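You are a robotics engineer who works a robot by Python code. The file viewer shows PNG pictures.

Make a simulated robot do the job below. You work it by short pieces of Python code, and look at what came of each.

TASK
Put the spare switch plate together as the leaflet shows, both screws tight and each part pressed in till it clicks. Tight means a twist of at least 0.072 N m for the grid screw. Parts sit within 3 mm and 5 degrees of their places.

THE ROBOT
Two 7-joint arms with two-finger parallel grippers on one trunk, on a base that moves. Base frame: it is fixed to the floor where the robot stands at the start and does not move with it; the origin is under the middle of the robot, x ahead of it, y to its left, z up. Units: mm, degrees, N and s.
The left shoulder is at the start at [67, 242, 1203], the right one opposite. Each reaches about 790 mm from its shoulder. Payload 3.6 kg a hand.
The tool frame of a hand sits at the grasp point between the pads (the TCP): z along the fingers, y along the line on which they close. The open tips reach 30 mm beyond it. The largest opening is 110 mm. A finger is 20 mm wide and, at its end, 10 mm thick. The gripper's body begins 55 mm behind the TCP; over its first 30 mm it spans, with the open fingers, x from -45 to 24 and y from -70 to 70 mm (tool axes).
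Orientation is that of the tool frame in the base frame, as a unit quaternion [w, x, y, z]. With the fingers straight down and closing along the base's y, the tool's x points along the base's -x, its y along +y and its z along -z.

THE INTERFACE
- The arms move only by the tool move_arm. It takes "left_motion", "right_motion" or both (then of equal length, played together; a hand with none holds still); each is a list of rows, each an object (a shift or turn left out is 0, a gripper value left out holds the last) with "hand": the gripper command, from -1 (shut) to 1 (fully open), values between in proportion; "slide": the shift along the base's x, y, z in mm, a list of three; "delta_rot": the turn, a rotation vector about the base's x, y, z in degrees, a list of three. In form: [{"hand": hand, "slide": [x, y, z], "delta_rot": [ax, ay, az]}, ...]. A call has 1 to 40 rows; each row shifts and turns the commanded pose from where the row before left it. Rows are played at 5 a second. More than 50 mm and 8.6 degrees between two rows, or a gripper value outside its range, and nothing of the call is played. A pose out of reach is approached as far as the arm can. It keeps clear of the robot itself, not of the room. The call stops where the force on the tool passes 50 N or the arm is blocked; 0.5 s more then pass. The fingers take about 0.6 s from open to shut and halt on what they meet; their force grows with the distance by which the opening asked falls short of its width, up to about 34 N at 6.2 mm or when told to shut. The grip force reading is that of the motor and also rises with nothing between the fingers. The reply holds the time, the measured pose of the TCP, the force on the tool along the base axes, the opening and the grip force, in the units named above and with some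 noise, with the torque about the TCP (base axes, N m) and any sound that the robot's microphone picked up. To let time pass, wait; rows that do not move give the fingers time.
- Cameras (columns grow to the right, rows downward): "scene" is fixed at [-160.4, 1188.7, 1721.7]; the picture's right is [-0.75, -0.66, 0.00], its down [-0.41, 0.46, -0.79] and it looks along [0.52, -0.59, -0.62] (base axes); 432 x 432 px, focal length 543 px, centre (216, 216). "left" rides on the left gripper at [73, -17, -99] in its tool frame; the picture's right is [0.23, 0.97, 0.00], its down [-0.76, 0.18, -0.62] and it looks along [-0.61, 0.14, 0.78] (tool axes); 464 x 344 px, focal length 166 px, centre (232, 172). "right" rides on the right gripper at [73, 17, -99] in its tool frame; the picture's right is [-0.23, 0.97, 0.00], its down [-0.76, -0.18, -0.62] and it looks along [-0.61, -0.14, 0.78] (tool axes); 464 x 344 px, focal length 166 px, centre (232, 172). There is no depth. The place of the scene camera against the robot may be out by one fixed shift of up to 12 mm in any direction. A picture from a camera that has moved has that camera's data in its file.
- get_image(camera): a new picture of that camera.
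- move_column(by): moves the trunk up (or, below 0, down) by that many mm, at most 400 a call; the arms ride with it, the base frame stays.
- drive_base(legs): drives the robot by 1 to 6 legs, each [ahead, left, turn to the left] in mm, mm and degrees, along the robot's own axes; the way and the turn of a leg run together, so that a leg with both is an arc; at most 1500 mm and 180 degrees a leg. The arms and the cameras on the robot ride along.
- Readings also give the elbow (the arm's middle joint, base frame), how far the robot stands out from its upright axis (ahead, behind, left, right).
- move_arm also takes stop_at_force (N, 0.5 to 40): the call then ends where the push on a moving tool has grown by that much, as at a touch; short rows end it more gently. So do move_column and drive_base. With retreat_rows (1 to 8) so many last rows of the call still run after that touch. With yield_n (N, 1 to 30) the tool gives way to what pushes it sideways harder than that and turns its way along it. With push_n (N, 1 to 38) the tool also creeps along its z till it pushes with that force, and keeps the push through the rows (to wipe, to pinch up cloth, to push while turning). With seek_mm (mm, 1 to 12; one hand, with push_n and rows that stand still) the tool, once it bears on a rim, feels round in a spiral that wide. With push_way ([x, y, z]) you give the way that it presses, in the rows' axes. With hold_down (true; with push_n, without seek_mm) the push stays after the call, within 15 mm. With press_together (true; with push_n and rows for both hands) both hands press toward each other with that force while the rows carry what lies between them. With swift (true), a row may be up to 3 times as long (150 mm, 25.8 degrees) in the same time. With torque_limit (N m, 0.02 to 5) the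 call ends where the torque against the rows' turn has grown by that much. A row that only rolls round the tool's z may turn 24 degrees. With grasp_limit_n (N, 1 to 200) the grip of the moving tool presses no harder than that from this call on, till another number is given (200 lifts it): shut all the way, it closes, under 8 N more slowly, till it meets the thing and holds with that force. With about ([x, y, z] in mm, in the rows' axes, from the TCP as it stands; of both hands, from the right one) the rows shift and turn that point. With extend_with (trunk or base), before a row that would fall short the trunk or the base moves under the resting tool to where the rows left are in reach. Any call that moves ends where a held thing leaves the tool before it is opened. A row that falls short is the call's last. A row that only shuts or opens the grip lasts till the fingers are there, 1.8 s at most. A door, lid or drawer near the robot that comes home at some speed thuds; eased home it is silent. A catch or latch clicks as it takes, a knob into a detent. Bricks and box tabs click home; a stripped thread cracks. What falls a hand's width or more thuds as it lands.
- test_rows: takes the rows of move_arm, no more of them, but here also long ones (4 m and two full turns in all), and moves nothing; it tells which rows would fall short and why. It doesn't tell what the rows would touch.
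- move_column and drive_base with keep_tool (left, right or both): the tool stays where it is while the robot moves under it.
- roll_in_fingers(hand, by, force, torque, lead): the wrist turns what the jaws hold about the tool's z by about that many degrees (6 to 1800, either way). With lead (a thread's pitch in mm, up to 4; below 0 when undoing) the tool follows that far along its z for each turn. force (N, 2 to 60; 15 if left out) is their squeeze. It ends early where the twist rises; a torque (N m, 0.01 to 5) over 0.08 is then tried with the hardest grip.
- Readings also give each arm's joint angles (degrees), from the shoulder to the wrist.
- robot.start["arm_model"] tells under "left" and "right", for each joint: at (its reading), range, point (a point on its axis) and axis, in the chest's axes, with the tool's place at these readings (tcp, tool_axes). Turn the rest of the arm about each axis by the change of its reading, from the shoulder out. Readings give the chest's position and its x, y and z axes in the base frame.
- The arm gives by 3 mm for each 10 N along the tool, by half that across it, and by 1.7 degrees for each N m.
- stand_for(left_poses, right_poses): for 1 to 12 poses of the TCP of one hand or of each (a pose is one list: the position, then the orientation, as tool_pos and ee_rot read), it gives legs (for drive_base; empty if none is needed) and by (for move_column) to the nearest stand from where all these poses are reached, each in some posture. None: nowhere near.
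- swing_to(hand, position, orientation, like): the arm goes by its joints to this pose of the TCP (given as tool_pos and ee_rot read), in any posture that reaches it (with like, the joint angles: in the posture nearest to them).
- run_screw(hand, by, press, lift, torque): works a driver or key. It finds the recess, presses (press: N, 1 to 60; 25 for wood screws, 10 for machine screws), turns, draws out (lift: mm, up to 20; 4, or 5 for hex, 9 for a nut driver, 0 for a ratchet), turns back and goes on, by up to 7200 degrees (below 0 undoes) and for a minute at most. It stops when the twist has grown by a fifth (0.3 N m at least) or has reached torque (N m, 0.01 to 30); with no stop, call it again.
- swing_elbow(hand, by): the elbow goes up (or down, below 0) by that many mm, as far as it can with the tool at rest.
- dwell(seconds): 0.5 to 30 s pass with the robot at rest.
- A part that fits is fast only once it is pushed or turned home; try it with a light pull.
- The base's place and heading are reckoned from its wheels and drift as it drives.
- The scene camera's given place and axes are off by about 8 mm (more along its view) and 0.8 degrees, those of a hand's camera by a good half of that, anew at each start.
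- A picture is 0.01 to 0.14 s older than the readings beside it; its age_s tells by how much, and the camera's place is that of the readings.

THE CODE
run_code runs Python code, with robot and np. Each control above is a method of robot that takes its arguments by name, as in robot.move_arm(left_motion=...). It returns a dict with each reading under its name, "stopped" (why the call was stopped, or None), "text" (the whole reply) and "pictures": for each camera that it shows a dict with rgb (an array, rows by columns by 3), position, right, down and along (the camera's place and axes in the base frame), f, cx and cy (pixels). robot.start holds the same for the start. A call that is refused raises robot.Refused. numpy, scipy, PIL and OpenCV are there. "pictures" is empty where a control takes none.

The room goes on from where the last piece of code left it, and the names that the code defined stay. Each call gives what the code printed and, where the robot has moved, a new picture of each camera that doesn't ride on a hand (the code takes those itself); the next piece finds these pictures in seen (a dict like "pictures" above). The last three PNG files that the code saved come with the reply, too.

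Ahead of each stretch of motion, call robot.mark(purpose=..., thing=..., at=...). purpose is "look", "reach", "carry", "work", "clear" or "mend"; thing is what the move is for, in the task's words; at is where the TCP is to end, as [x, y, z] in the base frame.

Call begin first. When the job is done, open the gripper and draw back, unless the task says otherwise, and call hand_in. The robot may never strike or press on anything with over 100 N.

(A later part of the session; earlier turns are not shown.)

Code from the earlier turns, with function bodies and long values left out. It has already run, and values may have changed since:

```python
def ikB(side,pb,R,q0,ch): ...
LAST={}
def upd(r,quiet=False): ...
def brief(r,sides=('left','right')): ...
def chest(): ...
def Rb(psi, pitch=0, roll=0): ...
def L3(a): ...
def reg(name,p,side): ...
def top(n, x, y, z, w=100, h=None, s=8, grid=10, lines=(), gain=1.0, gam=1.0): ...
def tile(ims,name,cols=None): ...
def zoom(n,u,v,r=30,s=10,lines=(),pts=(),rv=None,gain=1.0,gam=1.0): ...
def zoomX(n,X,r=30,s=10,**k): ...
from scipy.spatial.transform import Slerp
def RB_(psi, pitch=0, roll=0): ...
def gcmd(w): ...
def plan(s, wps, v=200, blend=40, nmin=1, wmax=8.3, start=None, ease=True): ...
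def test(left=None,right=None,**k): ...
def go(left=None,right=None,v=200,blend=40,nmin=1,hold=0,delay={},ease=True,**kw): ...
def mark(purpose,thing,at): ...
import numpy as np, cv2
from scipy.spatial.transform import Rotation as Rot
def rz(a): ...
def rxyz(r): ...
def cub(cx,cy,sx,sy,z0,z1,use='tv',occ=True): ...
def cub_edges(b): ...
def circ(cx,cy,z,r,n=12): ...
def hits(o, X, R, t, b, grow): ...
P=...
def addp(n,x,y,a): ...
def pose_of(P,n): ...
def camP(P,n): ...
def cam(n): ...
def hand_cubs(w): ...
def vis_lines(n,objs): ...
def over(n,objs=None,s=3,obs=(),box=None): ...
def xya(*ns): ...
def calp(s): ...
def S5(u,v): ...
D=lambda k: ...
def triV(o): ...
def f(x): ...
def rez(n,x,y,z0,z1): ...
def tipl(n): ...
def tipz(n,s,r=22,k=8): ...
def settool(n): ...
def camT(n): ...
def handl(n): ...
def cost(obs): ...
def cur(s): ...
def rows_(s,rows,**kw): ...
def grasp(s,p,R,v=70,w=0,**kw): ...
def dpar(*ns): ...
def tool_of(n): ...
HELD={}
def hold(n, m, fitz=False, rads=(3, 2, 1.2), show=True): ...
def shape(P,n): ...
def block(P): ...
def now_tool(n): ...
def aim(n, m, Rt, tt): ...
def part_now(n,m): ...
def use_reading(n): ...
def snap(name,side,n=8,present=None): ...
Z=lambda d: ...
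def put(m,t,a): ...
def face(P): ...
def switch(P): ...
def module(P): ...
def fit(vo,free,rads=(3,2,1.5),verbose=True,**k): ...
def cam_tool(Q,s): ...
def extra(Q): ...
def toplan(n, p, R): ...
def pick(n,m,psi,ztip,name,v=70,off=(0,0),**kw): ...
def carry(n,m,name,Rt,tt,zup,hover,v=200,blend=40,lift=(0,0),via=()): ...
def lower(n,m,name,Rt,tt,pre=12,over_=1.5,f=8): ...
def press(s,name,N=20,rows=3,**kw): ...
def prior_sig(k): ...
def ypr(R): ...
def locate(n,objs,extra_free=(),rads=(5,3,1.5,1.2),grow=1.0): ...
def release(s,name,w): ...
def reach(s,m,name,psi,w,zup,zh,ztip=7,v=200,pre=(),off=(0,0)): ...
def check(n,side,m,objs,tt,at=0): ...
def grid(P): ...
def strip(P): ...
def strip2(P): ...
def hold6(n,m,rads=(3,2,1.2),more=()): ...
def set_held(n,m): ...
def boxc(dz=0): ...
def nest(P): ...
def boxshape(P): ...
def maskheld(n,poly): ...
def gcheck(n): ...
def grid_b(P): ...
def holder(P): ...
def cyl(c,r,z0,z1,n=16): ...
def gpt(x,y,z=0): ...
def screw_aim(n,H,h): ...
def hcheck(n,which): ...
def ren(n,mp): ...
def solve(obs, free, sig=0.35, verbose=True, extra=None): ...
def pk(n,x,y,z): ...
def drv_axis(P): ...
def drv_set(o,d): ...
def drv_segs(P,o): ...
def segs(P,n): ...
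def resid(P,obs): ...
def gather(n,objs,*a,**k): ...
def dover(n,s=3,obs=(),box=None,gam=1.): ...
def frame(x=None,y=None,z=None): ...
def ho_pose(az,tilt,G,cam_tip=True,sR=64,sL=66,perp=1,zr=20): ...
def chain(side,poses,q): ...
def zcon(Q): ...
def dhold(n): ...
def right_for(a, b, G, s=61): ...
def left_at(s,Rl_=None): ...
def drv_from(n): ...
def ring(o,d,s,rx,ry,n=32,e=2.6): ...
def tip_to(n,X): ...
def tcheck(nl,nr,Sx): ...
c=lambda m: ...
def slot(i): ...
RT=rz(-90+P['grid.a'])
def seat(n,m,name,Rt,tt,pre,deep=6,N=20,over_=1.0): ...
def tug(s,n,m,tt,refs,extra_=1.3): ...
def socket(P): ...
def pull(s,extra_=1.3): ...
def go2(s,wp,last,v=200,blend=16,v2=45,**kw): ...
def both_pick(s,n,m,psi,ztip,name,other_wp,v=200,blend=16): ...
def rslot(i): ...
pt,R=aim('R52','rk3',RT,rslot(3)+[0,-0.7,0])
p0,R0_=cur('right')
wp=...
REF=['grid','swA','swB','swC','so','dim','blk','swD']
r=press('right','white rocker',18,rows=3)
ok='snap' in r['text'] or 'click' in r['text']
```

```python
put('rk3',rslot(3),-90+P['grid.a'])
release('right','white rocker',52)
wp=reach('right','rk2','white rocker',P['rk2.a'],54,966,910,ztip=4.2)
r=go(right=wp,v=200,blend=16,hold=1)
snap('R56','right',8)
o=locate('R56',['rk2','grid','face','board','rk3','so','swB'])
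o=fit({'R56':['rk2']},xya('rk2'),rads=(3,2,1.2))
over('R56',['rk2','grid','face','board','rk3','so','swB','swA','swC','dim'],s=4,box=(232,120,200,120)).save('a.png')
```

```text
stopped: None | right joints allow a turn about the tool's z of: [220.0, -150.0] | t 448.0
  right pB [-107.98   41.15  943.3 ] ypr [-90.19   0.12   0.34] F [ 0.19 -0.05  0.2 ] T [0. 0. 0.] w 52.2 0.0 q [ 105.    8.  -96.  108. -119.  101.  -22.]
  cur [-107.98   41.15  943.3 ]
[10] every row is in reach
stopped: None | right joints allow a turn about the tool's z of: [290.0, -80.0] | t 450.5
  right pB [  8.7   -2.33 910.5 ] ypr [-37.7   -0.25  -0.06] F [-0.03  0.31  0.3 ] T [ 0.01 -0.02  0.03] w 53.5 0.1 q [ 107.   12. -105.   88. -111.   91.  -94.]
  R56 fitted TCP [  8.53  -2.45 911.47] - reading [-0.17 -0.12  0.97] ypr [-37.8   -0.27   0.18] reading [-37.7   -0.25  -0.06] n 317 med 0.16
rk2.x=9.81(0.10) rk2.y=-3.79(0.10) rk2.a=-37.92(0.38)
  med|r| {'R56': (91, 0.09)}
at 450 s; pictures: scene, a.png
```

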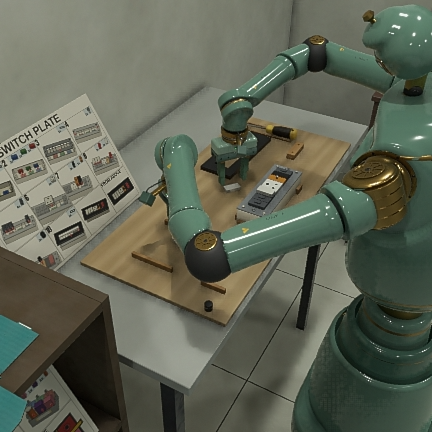

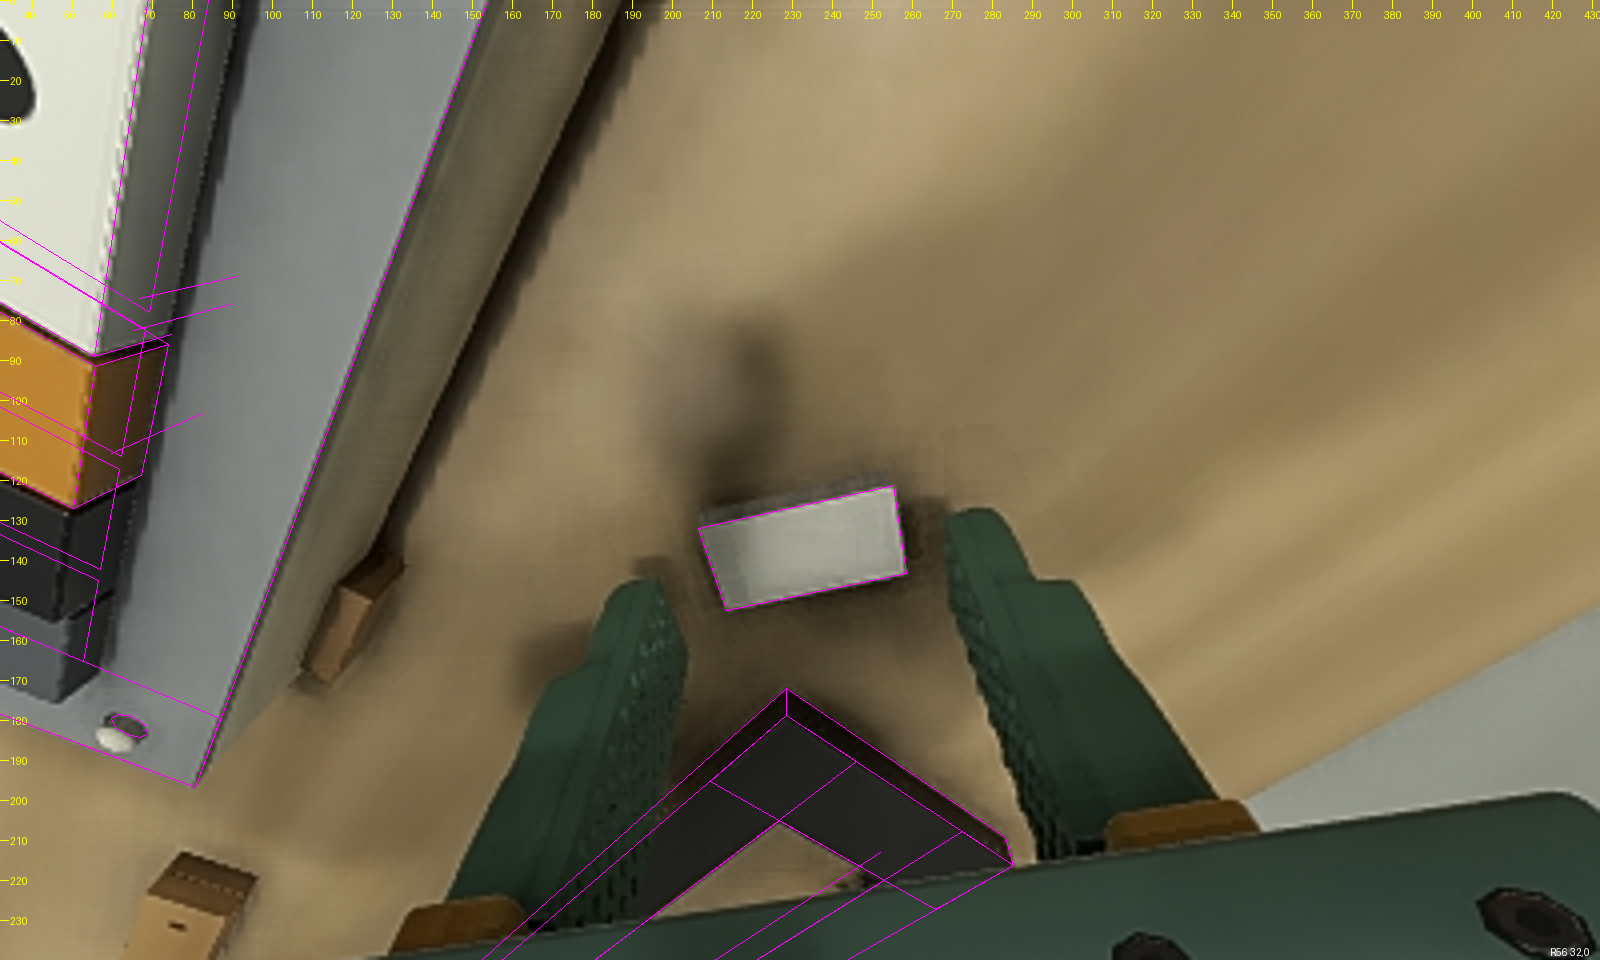

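```python
r=pick('R56','rk2',P['rk2.a'],4.6,'white rocker')
snap('R57','right',8);locate('R57',['grid','face','board','dim','blk','swD','so'])
o=hold('R57','rk2');HELD['rk2'][1][1]=0.0
i1=over('R57',['rk2'],s=8,box=(232,135,55,50))
assert 41.5<LAST['right_width']<44 and abs(HELD['rk2'][1][0])<2
pt,R=aim('R57','rk2',RT,rslot(2)+[0.5,0,0]);p0,R0_=cur('right')
wp=[([p0[0],p0[1],966],R0_),([pt[0],pt[1],970],R),(pt+[0,0,18],None)]
mark('carry','white rocker',pt)
r=go2('right',wp,pt+[0,0,11.5],blend=22)
o=check('R58','right','rk2',['grid','swA','so'],rslot(2),at=-90+P['grid.a'])
tile([i1,over('R58',REF+['rk3','rk2'],s=8,box=(232,135,55,50))],'a.png',2)
```

```text
target [  9.98  -3.67 883.86]
stopped: None | right joints allow a turn about the tool's z of: [290.0, -80.0] | t 452.5
  right pB [  9.73  -4.52 883.5 ] ypr [-37.81   0.51  -0.35] F [-0.1   0.02 -0.3 ] T [-0.02 -0.03  0.01] w 42.3 34.3 q [ 104.   11. -106.   86. -111.   89.  -94.]
  cur [  9.73  -4.52 883.5 ]
  R57 fitted TCP [ 10.89  -5.23 883.43] - reading [ 1.17 -0.71 -0.07] ypr [-37.76   0.27  -0.21] reading [-37.81   0.51  -0.35] n 105 med 0.19
rk2.x=9.72(9.16) rk2.y=-3.72(11.88) rk2.a=-37.66(0.35)
  med|r| {'R57': (75, 0.19)}
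in hand [ 1.7   0.6  33.21] yaw 179.90396303770004
stopped: None | right joints allow a turn about the tool's z of: [220.0, -150.0] | t 455.3
  right pB [-107.76   64.61  953.4 ] ypr [-90.03   0.5   -0.11] F [ 0.07  0.29 -0.8 ] T [0.04 0.02 0.  ] w 42.3 33.8 q [ 107.    4.  -95.  104. -116.  100.  -22.]
  cur [-107.76   64.61  953.4 ]
  R58 fitted TCP [-107.54   64.08  954.1 ] - reading [ 0.22 -0.52  0.7 ] ypr [-90.14   0.16  -0.11] reading [-90.03   0.5   -0.11] n 332 med 0.19
  part - place [ 0.67  0.32 12.25] yaw 0.05
at 455 s; pictures: scene, a.png
```

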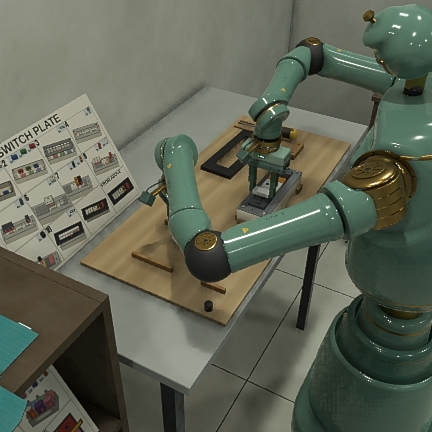

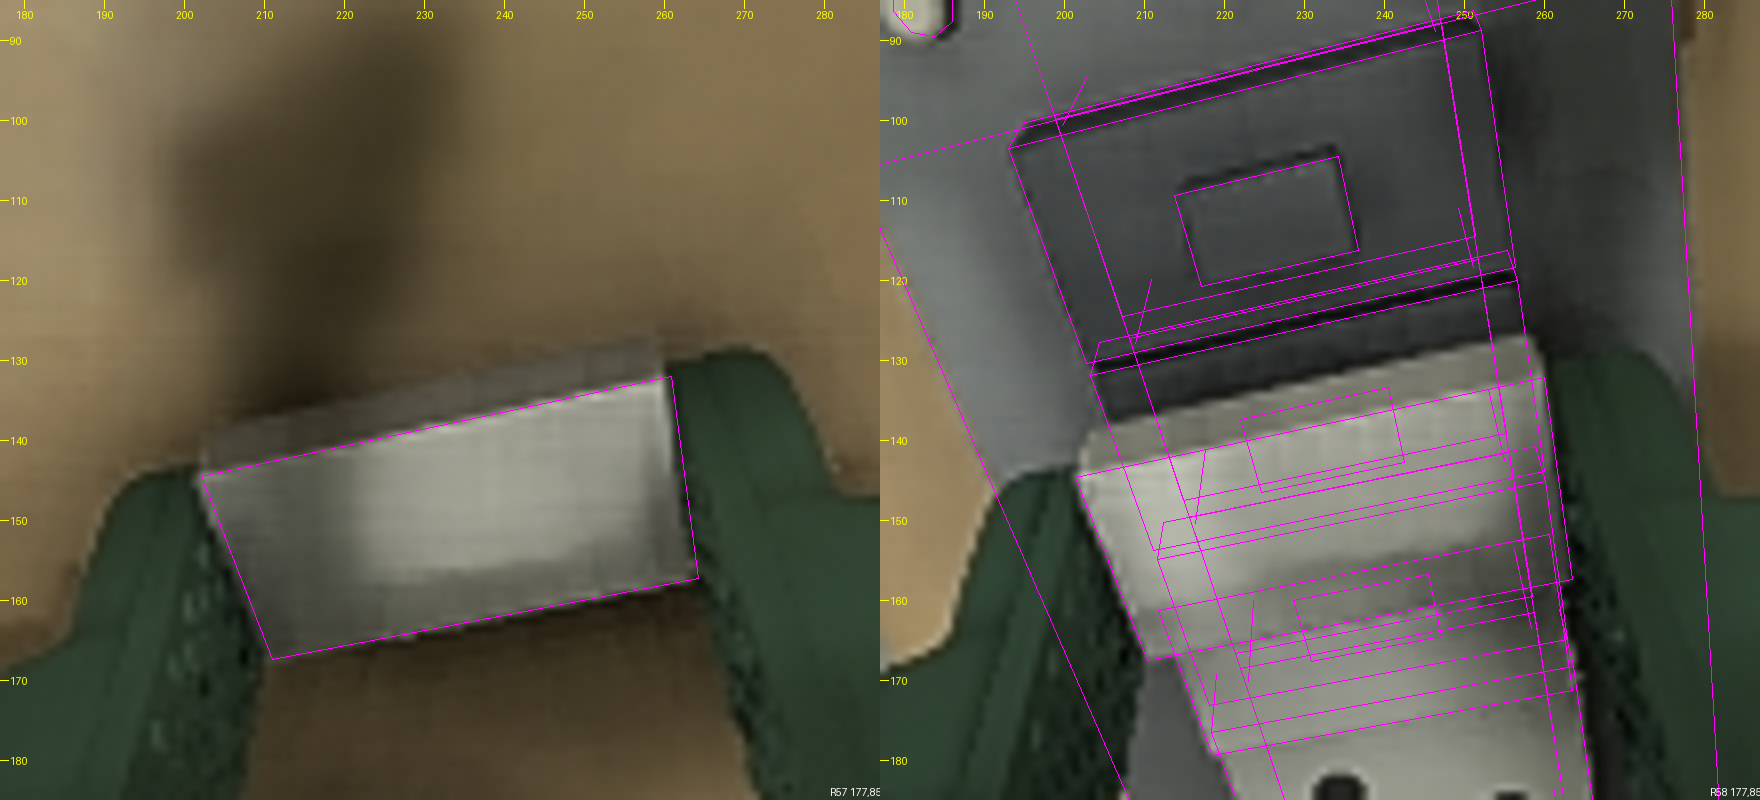

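```python
ok=seat('R58','rk2','white rocker',RT,rslot(2)+[0.2,0.3,0.9],5.0,deep=2.4,N=18,over_=0.3);print(ok)
if ok: F,e=tug('right','R59','rk2',rslot(2),['grid','swA','so'],extra_=1.5)
else: check('R59','right','rk2',['grid','swA','so'],rslot(2),at=-90+P['grid.a'])
tile([zoom('R59',232,145,45,10,rv=35,gam=.7),over('R59',['swA','swB','so','rk3','rk2'],s=10,box=(232,145,45,35))],'a.png',2)
```

```text
stopped: None | right joints allow a turn about the tool's z of: [220.0, -150.0] | t 456.7
  right pB [-108.06   63.34  942.  ] ypr [-90.19   0.25  -0.05] F [-0.99 -2.95  1.6 ] T [-0.05  0.   -0.01] w 42.3 33.6 q [ 106.    4.  -96.  104. -117.  100.  -22.]
  part - place [ 0.21 -1.39 -0.06]
stopped: None | right joints allow a turn about the tool's z of: [220.0, -150.0] / heard: snap | t 457.6
  right pB [-108.2    63.17  940.4 ] ypr [-90.03   0.39   0.13] F [ 0.29 -4.48 18.5 ] T [-0.05  0.04 -0.03] w 42.3 33.7 q [ 106.    4.  -96.  104. -117.   99.  -21.]
  cur [-108.2    63.17  940.4 ]
  part - place [ 0.17 -1.48 -1.65]
True
stopped: None | right joints allow a turn about the tool's z of: [220.0, -150.0] / heard: pop | t 458.7
  right pB [-109.42   63.66  943.4 ] ypr [-90.12   0.27  -0.21] F [ 0.19 -1.38 -0.3 ] T [-0.04  0.04 -0.02] w 42.3 33.3 q [ 106.    4.  -96.  104. -117.  100.  -22.]
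  cur [-109.42   63.66  943.4 ]
  pull: rose 3.0 mean force [0.44, -1.92, -0.66]
  R59 fitted TCP [-108.09   63.91  944.08] - reading [1.33 0.26 0.68] ypr [-90.12   0.06  -0.11] reading [-90.12   0.27  -0.21] n 318 med 0.17
  part - place [0.12 0.09 2.23]
at 459 s; pictures: scene, a.png
```

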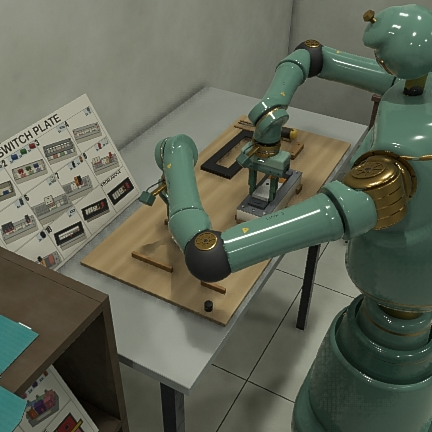

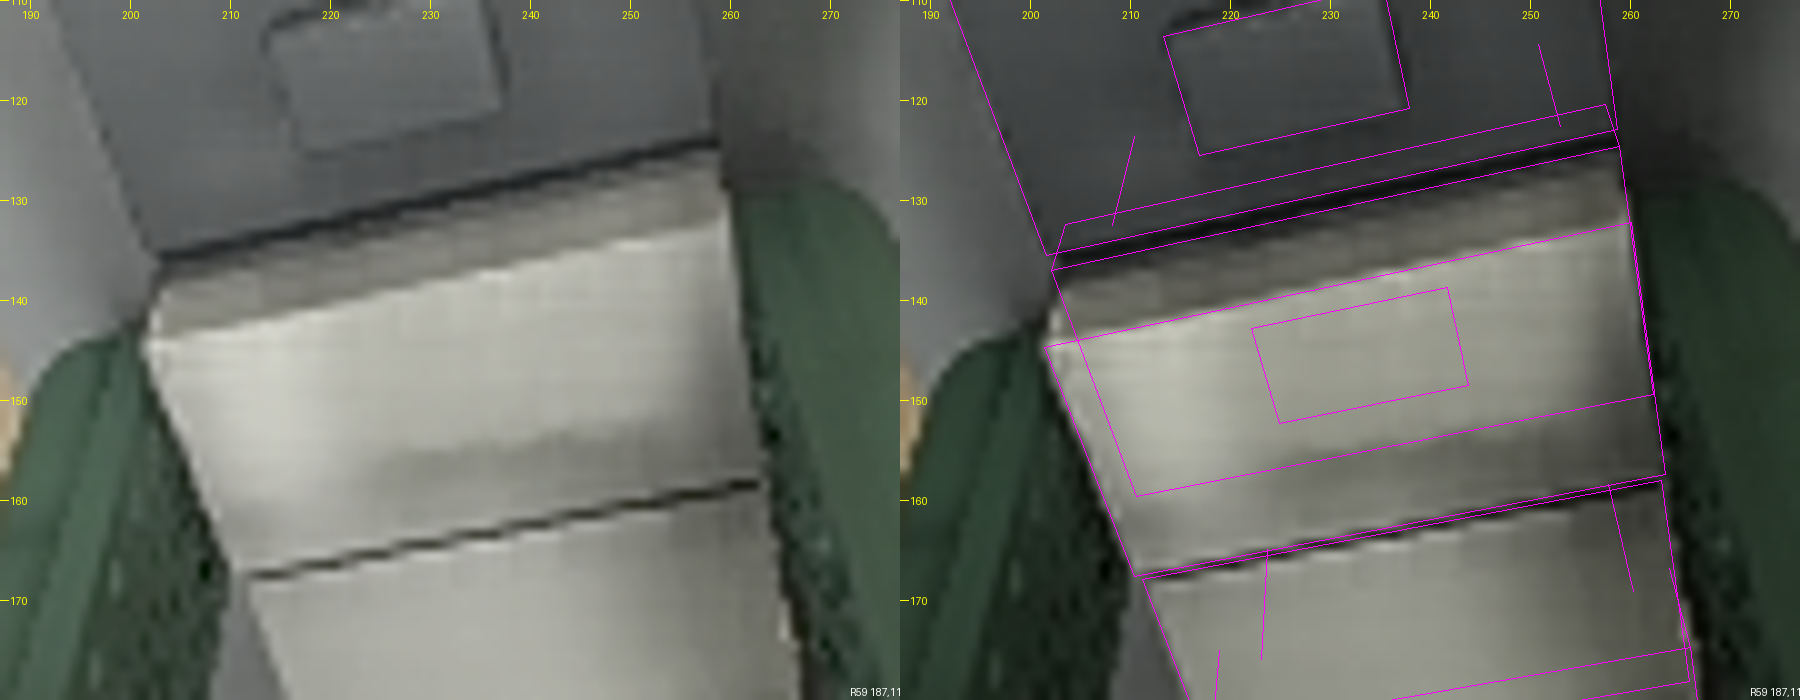

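```python
pt,R=aim('R59','rk2',RT,rslot(2)+[0.1,-0.1,0.5]);mark('mend','white rocker',pt)
r=go(right=[(pt+[0,0,5],R),(pt+[0,0,0.3],None)],v=20,blend=0.5)
r=rows_('right',[{}]*3,push_n=18)
print('part - place',part_now('R59','rk2')-rslot(2))
```

```text
stopped: None | right joints allow a turn about the tool's z of: [220.0, -150.0] | t 459.7
  right pB [-107.05   62.8   942.5 ] ypr [-90.19   0.72  -0.57] F [-0.52 -0.91  1.4 ] T [ 0.01  0.03 -0.01] w 42.3 33.5 q [ 106.    4.  -96.  104. -117.   99.  -22.]
stopped: None | right joints allow a turn about the tool's z of: [220.0, -150.0] / heard: snap | t 460.5
  right pB [-107.67   63.25  941.1 ] ypr [-90.03   0.61  -0.34] F [-2.19 -2.78 15.8 ] T [-0.09 -0.01 -0.02] w 42.3 34.3 q [ 106.    4.  -96.  104. -117.   99.  -22.]
  cur [-107.67   63.25  941.1 ]
part - place [ 1.8  -0.12 -0.06]
at 461 s; pictures: scene
```

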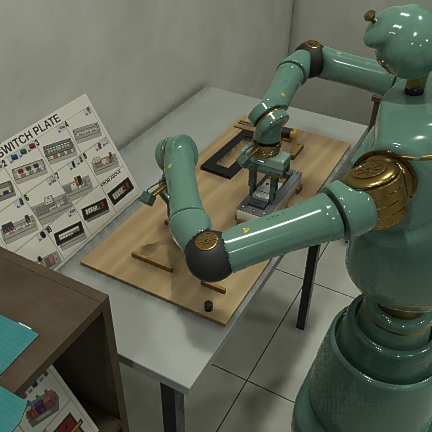

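```python
def pull2(s,aimF=1.4,base=-0.3):
    F=LAST[s+'_wrist_force'][2];txt=''
    if F>3:
        d=(F-1.0)/3.4;r=rows_(s,[Z(d*.65),Z(d*.35),{},{},{}]);F=r[s+'_mean force'][2];txt=r['text'];print('  eased to',r[s+'_mean force'])
    else: F=LAST.get(s+'_mean force',[0,0,F])[2]
    d=(F-base+aimF)/3.3
    if d>0.15 and 'pop' not in txt:
        r=rows_(s,[Z(d),{},{},{}]);F=r[s+'_mean force'][2];txt+=r['text'];print('  pulled with',r[s+'_mean force'])
    return F,'pop' in txt
mark('work','white rocker',cur('right')[0])
print(pull2('right'))
o=check('R60','right','rk2',['grid','swA','so'],rslot(2),at=-90+P['grid.a'])
tile([zoom('R60',232,145,45,10,rv=35,gam=.7),over('R60',['swA','swB','so','rk3','rk2'],s=10,box=(232,145,45,35))],'a.png',2)
```

```text
stopped: None | right joints allow a turn about the tool's z of: [220.0, -150.0] | t 461.6
  right pB [-107.57   63.23  941.1 ] ypr [-90.03   0.61  -0.34] F [-1.28 -0.22  6.6 ] T [ 0.   -0.07  0.01] w 42.3 34.0 q [ 106.    4.  -96.  104. -117.   99.  -22.]
  cur [-107.57   63.23  941.1 ]
  eased to [-1.03, -1.56, 6.58]
stopped: None | right joints allow a turn about the tool's z of: [220.0, -150.0] | t 462.5
  right pB [-107.55   63.32  941.1 ] ypr [-90.03   0.61  -0.34] F [-1.65 -1.36  0.2 ] T [-0.04 -0.06  0.01] w 42.3 34.1 q [ 106.    4.  -96.  104. -117.   99.  -22.]
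  cur [-107.55   63.32  941.1 ]
  pulled with [-1.89, -0.86, 1.72]
(1.72, False)
  R60 fitted TCP [-108.06   63.21  941.17] - reading [-0.51 -0.12  0.07] ypr [-90.11   0.26  -0.49] reading [-90.03   0.61  -0.34] n 343 med 0.19
  part - place [-0.07 -0.5  -0.68] yaw 0.08
at 463 s; pictures: scene, a.png
```

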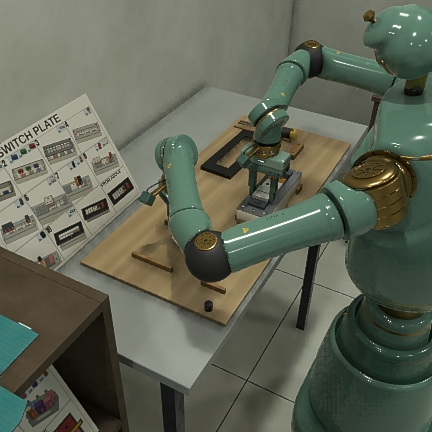

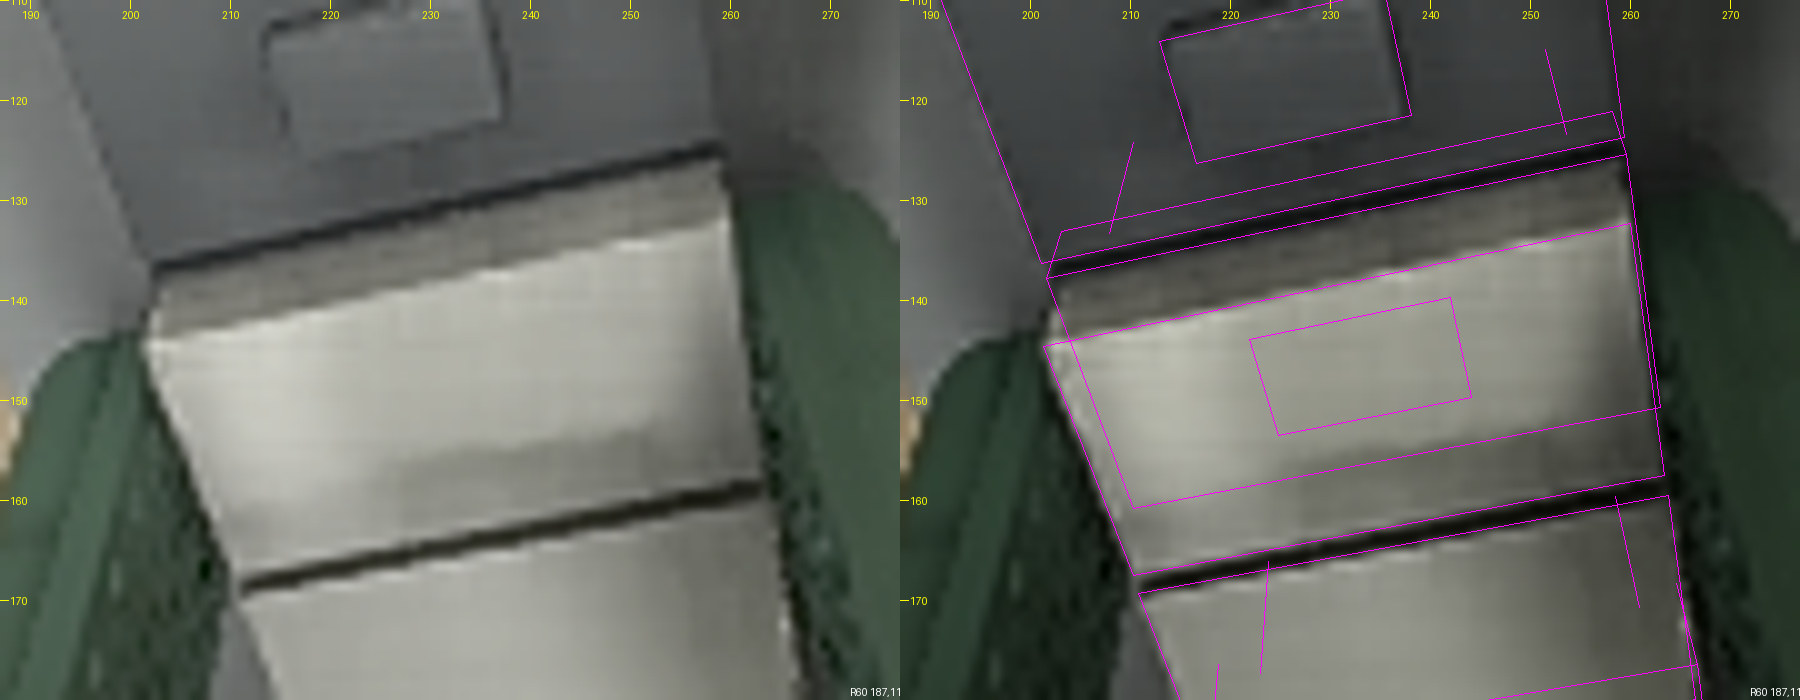

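```python
r=rows_('right',[Z(0.8),{},{},{}]);print(r['right_mean force'])
```

```text
stopped: None | right joints allow a turn about the tool's z of: [220.0, -150.0] | t 463.4
  right pB [-107.16   63.23  941.3 ] ypr [-90.03   0.47  -0.52] F [-0.93 -0.91 -0.6 ] T [-0.05 -0.05 -0.01] w 42.3 34.5 q [ 106.    4.  -96.  104. -117.   99.  -22.]
  cur [-107.16   63.23  941.3 ]
[-1.47, -0.18, -1.16]
at 463 s; pictures: scene
```

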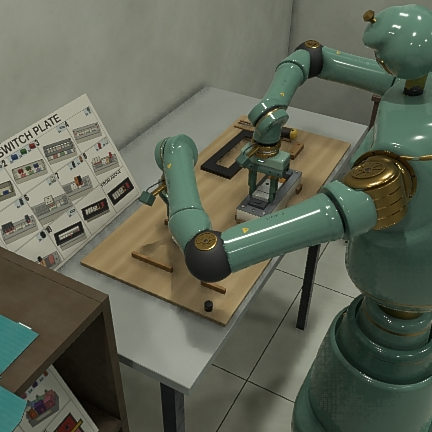

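```python
put('rk2',rslot(2),-90+P['grid.a'])
release('right','white rocker',52)
t=pose_of(P,'face')[1];p0,R0_=cur('right')
wr=[([p0[0],p0[1],970],None,None),([t[0],t[1],964],RB_(P['face.a']-90),110),([t[0],t[1],912],None,None)]
test(right=wr)
snap('L53','left',8);locate('L53',['rk1','st1','st3','st4','board','rkR']);fit({'L53':['rk1']},xya('rk1'),rads=(3,2,1.2))
r=both_pick('left','L53','rk1',P['rk1.a']-180,5.0,'white rocker',wr,v=220,blend=16)
snap('L54','left',8);locate('L54',['st1','st3','st4','board','rkR'])
P['rk1.a']-=180
o=hold('L54','rk1')
snap('R61','right',8);locate('R61',['face','ho','board'])
tile([over('L54',['rk1','st3'],s=8,box=(230,135,55,50)),over('R61',['face','ho','board','grid'],s=3,box=(232,133,200,133))],'a.png',2)
```

```text
stopped: None | right joints allow a turn about the tool's z of: [220.0, -150.0] | t 464.0
  right pB [-106.71   63.85  942.6 ] ypr [-90.03   0.47  -0.52] F [ 0.1  -0.02  0.3 ] T [ 0.    0.02 -0.01] w 52.4 0.1 q [ 106.    4.  -96.  104. -117.   99.  -22.]
  cur [-106.71   63.85  942.6 ]
[11] every row is in reach
  L53 fitted TCP [ 16.04 259.23 911.66] - reading [0.02 1.56 0.16] ypr [-121.64    0.1    -0.01] reading [-121.58   -0.07    0.09] n 318 med 0.12
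rk1.x=15.20(0.11) rk1.y=259.98(0.10) rk1.a=58.97(0.40)
  med|r| {'L53': (86, 0.07)}
target [ 15.18 258.42 885.07]
stopped: None | left joints allow a turn about the tool's z of: [160.0, -210.0] / right joints allow a turn about the tool's z of: [260.0, -110.0] | t 467.5
  left pB [ 16.47 260.04 886.1 ] ypr [-121.17   -0.09   -0.07] F [ 0.8   0.33 -0.4 ] T [ 0.    0.   -0.02] w 42.3 33.7 q [  74.   47.  -66.  102.  114. -120.  -30.]
  right pB [  78.86 -172.05  911.1 ] ypr [-92.64   0.09  -0.07] F [ 0.82 -0.91  0.5 ] T [0.01 0.02 0.03] w 109.5 0.0 q [ 106.   32. -106.   83. -112.   93.  -65.]
  L54 fitted TCP [ 15.39 260.31 885.49] - reading [-1.07  0.28 -0.61] ypr [-121.2    -0.2    -0.25] reading [-121.17   -0.09   -0.07] n 178 med 0.1
rk1.x=15.21(12.75) rk1.y=259.48(7.91) rk1.a=-121.85(0.45)
  med|r| {'L54': (66, 0.15)}
in hand [-0.69  0.42 35.26] yaw -179.35423014301648
  R61 fitted TCP [  79.99 -172.57  911.14] - reading [ 1.13 -0.52  0.04] ypr [-92.64  -0.05  -0.01] reading [-92.64   0.09  -0.07] n 276 med 0.16
at 468 s; pictures: scene
```

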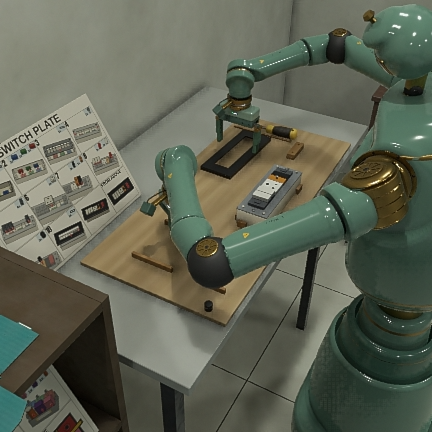

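```python
over('L54',['rk1','st3'],s=8,box=(230,135,55,50)).save('a.png');over('R61',['face','ho','board','grid'],s=3,box=(232,133,230,133)).save('b.png')
```

```text
at 468 s; pictures: a.png, b.png
```

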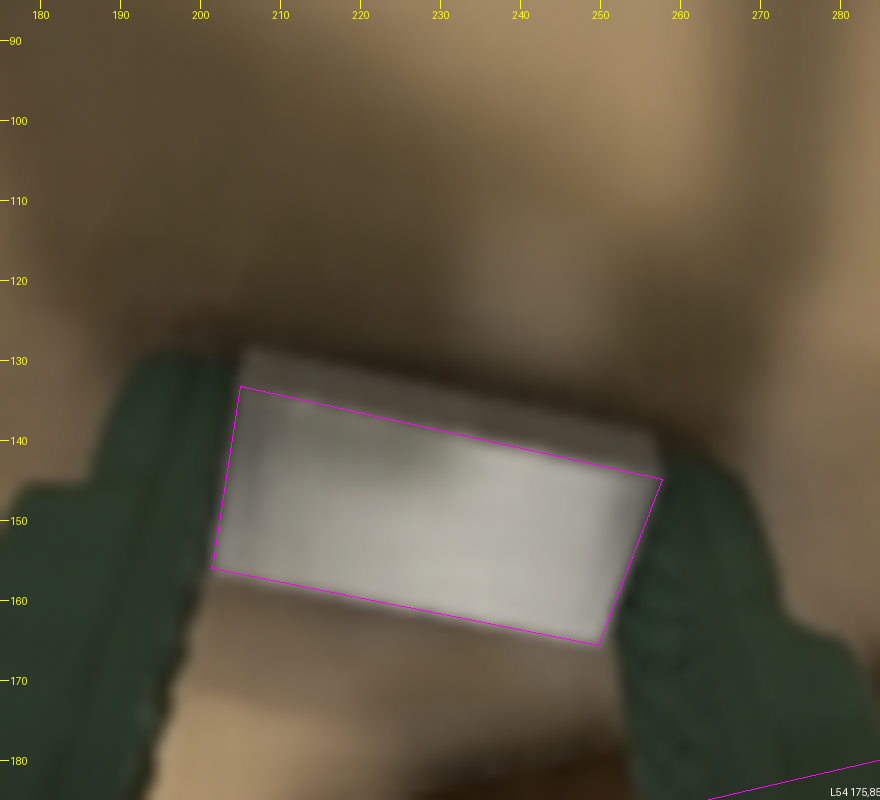

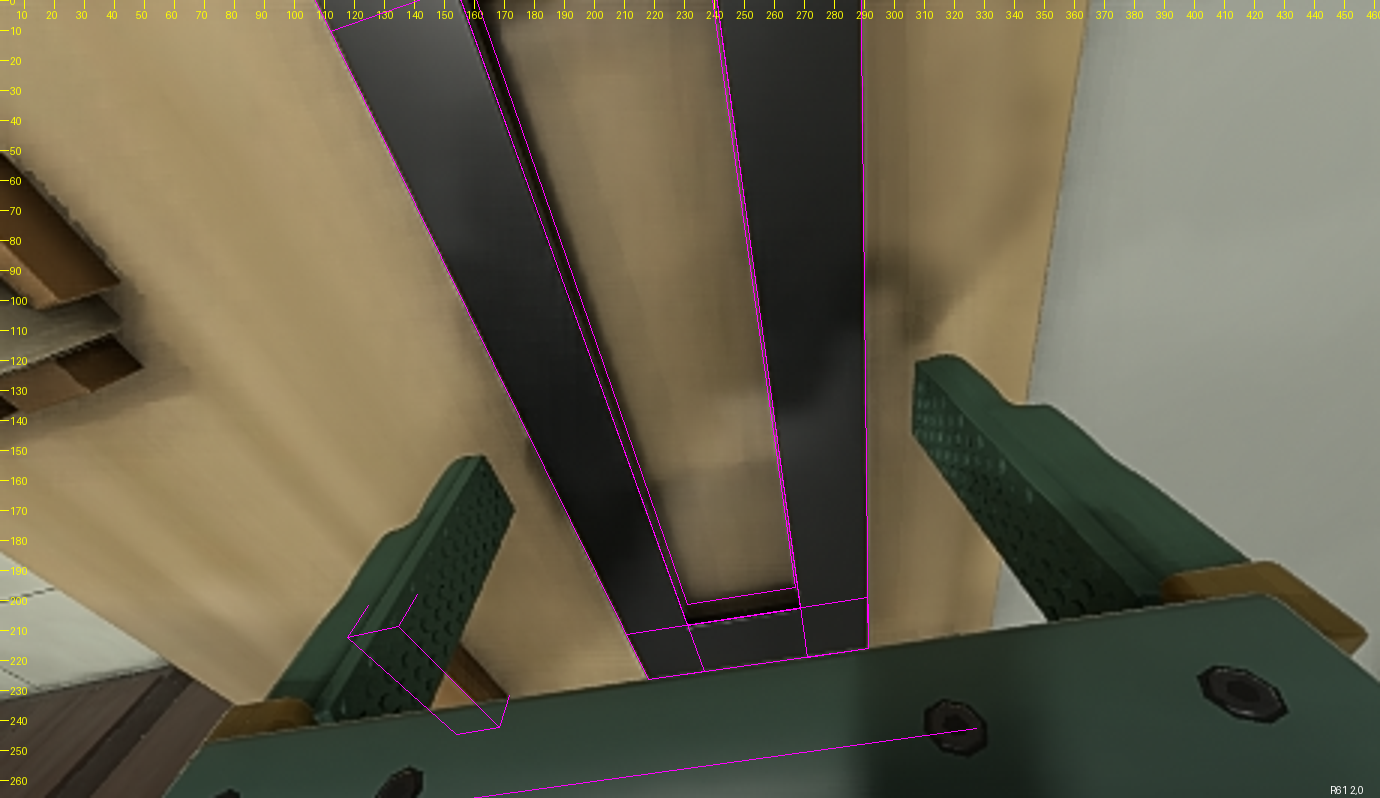

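```python
Rh=HELD['swC'][0];print(HELD['rk1'][0],Rh)
HELD['rk1']=(Rh.copy(),np.array([HELD['rk1'][1][0],0.35,HELD['rk1'][1][2]]))
pt,R=aim('L54','rk1',RT,rslot(1)+[0.8,0.5,0]);p0,R0_=cur('left')
wp=[([p0[0],p0[1],966],R0_),([pt[0],pt[1],970],R),(pt+[0,0,18],None)]
mark('carry','white rocker',pt)
r=go2('left',wp,pt+[0,0,11.5],blend=25)
o=check('L55','left','rk1',['grid','so','dim'],rslot(1),at=-90+P['grid.a'])
over('L55',REF+['rk3','rk2','rk1'],s=8,box=(230,135,75,70)).save('a.png')
```

```text
[[-1.   -0.01 -0.  ]
 [-0.01  1.   -0.  ]
 [ 0.   -0.   -1.  ]] [[-1.  0.  0.]
 [ 0.  1. -0.]
 [-0. -0. -1.]]
stopped: None | left joints allow a turn about the tool's z of: [240.0, -190.0] | t 469.8
  left pB [-107.41   89.06  957.3 ] ypr [-90.03   0.05   0.25] F [ 0.44 -0.31 -0.8 ] T [-0.01 -0.01 -0.04] w 42.3 34.0 q [  98.   29.  -86.  123.  127. -114.   42.]
  cur [-107.41   89.06  957.3 ]
  L55 fitted TCP [-107.64   89.32  955.98] - reading [-0.23  0.25 -1.32] ypr [-89.86   0.15   0.12] reading [-90.03   0.05   0.25] n 125 med 0.17
  part - place [ 1.03 -0.22 12.07] yaw 0.23
at 470 s; pictures: scene, a.png
```

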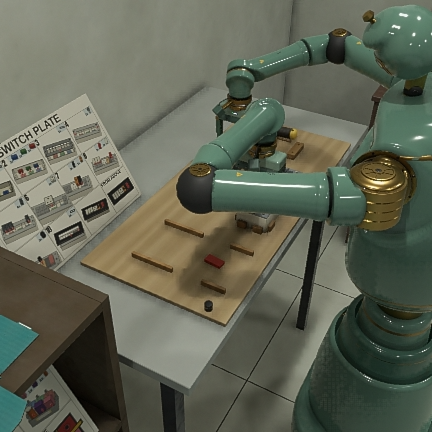

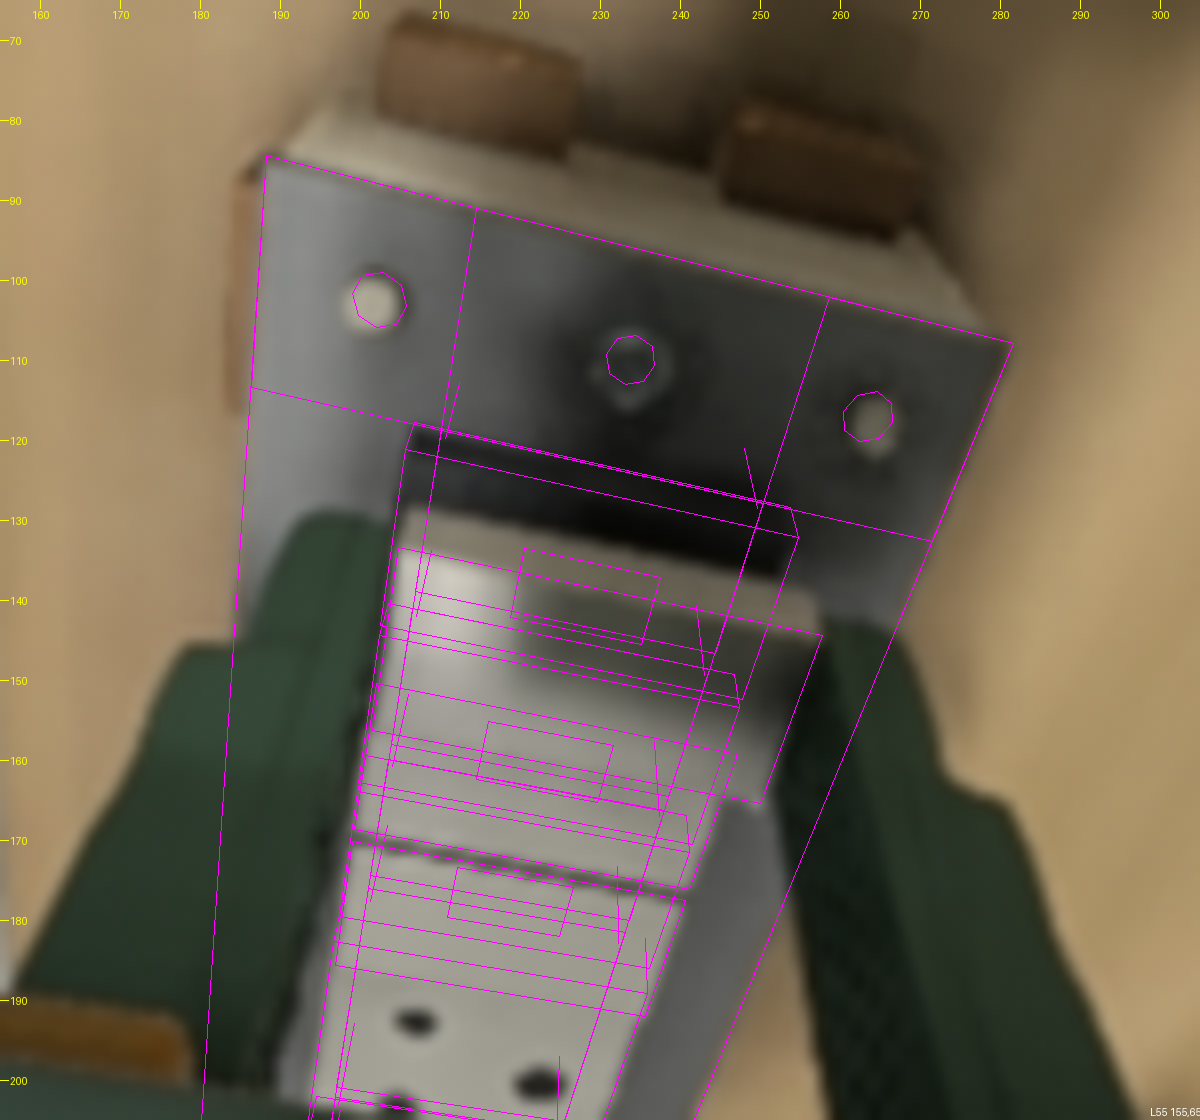

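```python
def pull2(s,aimF=1.1,base=-0.3):
    F=LAST[s+'_wrist_force'][2];txt=''
    if F>3:
        d=F/3.2;r=rows_(s,[Z(d*.65),Z(d*.35),{},{},{}]);F=0.5*(r[s+'_mean force'][2]+r[s+'_wrist_force'][2]);txt=r['text'];print('  eased to',r[s+'_mean force'])
    d=(F-base+aimF)/2.8
    if d>0.2 and 'pop' not in txt:
        r=rows_(s,[Z(d),{},{},{}]);F=r[s+'_mean force'][2];txt+=r['text'];print('  pulled with',r[s+'_mean force'])
    return F,'pop' in txt
ok=seat('L55','rk1','white rocker',RT,rslot(1),5.5,deep=2.8,N=18,over_=0.3);print(ok)
if ok: print(pull2('left'))
check('L56','left','rk1',['grid','so','dim'],rslot(1),at=-90+P['grid.a'])
tile([zoom('L56',230,145,45,10,rv=35,gam=.7),over('L56',['swA','so','rk3','rk2','rk1'],s=10,box=(230,145,45,35))],'a.png',2)
```

```text
stopped: None | left joints allow a turn about the tool's z of: [240.0, -180.0] | t 471.0
  left pB [-108.13   88.61  944.9 ] ypr [-90.03  -0.06   0.48] F [-0.78 -2.9   6.8 ] T [-0.06  0.01  0.  ] w 42.3 33.7 q [  97.   29.  -87.  124.  125. -114.   42.]
  part - place [ 0.45 -0.73 -0.33]
stopped: None | left joints allow a turn about the tool's z of: [240.0, -180.0] / heard: snap | t 471.8
  left pB [-107.14   88.9   944.3 ] ypr [-90.03  -0.06   0.48] F [ 2.02  1.17 17.5 ] T [-0.    0.11  0.03] w 42.3 33.9 q [  96.   29.  -87.  124.  124. -114.   42.]
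  cur [-107.14   88.9   944.3 ]
  part - place [ 1.44 -0.45 -0.93]
True
stopped: None | left joints allow a turn about the tool's z of: [240.0, -190.0] | t 472.9
  left pB [-107.06   88.78  944.4 ] ypr [-90.03   0.05   0.25] F [1.07 1.5  1.8 ] T [-0.04  0.08  0.01] w 42.3 34.0 q [  97.   29.  -87.  124.  125. -114.   42.]
  cur [-107.06   88.78  944.4 ]
  eased to [0.53, 2.04, 1.34]
stopped: None | left joints allow a turn about the tool's z of: [240.0, -190.0] | t 473.8
  left pB [-107.38   88.75  944.4 ] ypr [-90.03   0.05   0.25] F [ 0.46  1.54 -1.5 ] T [-0.01  0.1   0.05] w 42.3 33.1 q [  97.   29.  -87.  124.  125. -113.   42.]
  cur [-107.38   88.75  944.4 ]
  pulled with [0.2, 1.59, -0.92]
(-0.92, False)
  L56 fitted TCP [-108.65   89.11  943.54] - reading [-1.27  0.36 -0.86] ypr [-89.96   0.12   0.03] reading [-90.03   0.05   0.25] n 104 med 0.17
  part - place [-0.04 -0.44 -0.37] yaw 0.13
at 474 s; pictures: scene, a.png
```

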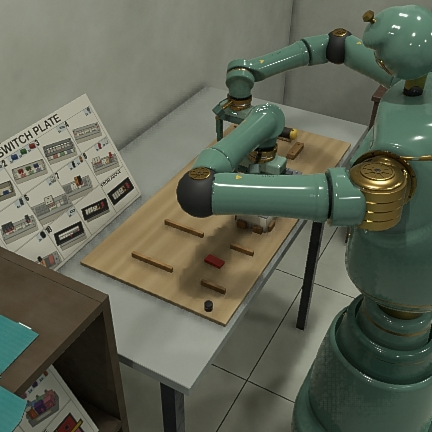

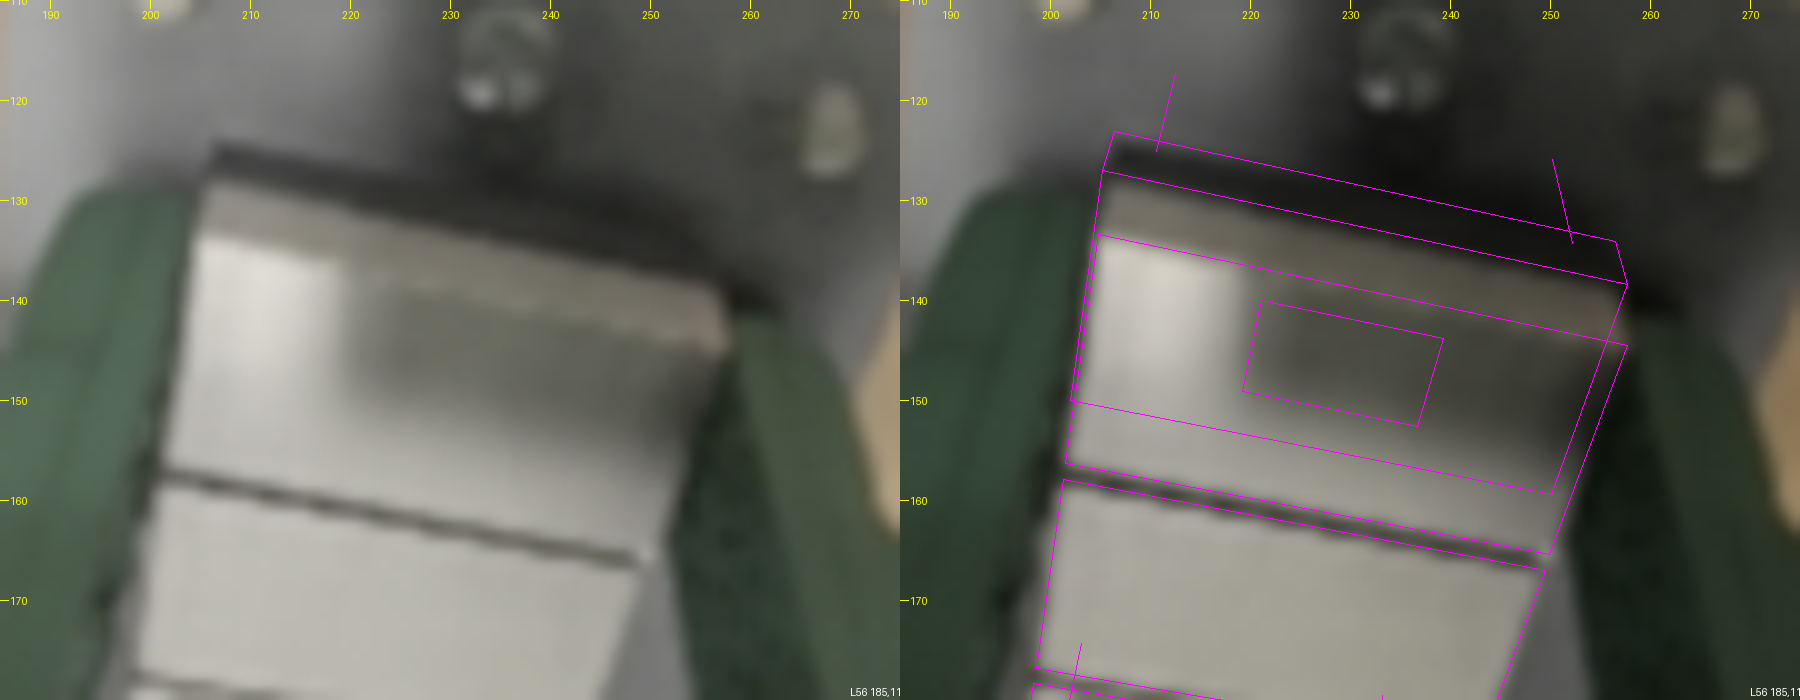

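```python
put('rk1',rslot(1),-90+P['grid.a'])
release('left','white rocker',52)
wp=reach('left','rkR','red rocker',P['rkR.a']-180,54,966,910,ztip=5)
r=go(left=wp,v=200,blend=16,hold=1)
snap('L57','left',8)
o=locate('L57',['rkR','st2','st4','st1','st3','board'])
o=fit({'L57':['rkR']},xya('rkR'),rads=(3,2,1.2))
over('L57',['rkR','st2','st4','st1','st3','board','grid'],s=4,box=(232,120,200,120)).save('a.png')
```

```text
stopped: None | left joints allow a turn about the tool's z of: [240.0, -190.0] | t 474.4
  left pB [-108.44   88.58  943.8 ] ypr [-90.03   0.07   0.09] F [0.02 0.51 0.4 ] T [-0.02  0.01 -0.02] w 52.5 0.0 q [  97.   29.  -87.  124.  125. -113.   42.]
  cur [-108.44   88.58  943.8 ]
[8] every row is in reach
stopped: None | left joints allow a turn about the tool's z of: [200.0, -170.0] | t 476.7
  left pB [-90.97 279.29 907.3 ] ypr [-96.61   0.15   0.17] F [-0.28  0.99  0.3 ] T [-0.   -0.01 -0.01] w 53.6 0.0 q [  83.   65.  -78.  128.  117. -111.    3.]
  L57 fitted TCP [-90.54 280.1  908.47] - reading [0.43 0.81 1.17] ypr [-96.59   0.06  -0.02] reading [-96.61   0.15   0.17] n 472 med 0.14
rkR.x=-89.74(0.15) rkR.y=278.69(0.10) rkR.a=83.47(0.46)
  med|r| {'L57': (87, 0.11)}
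at 477 s; pictures: scene, a.png
```

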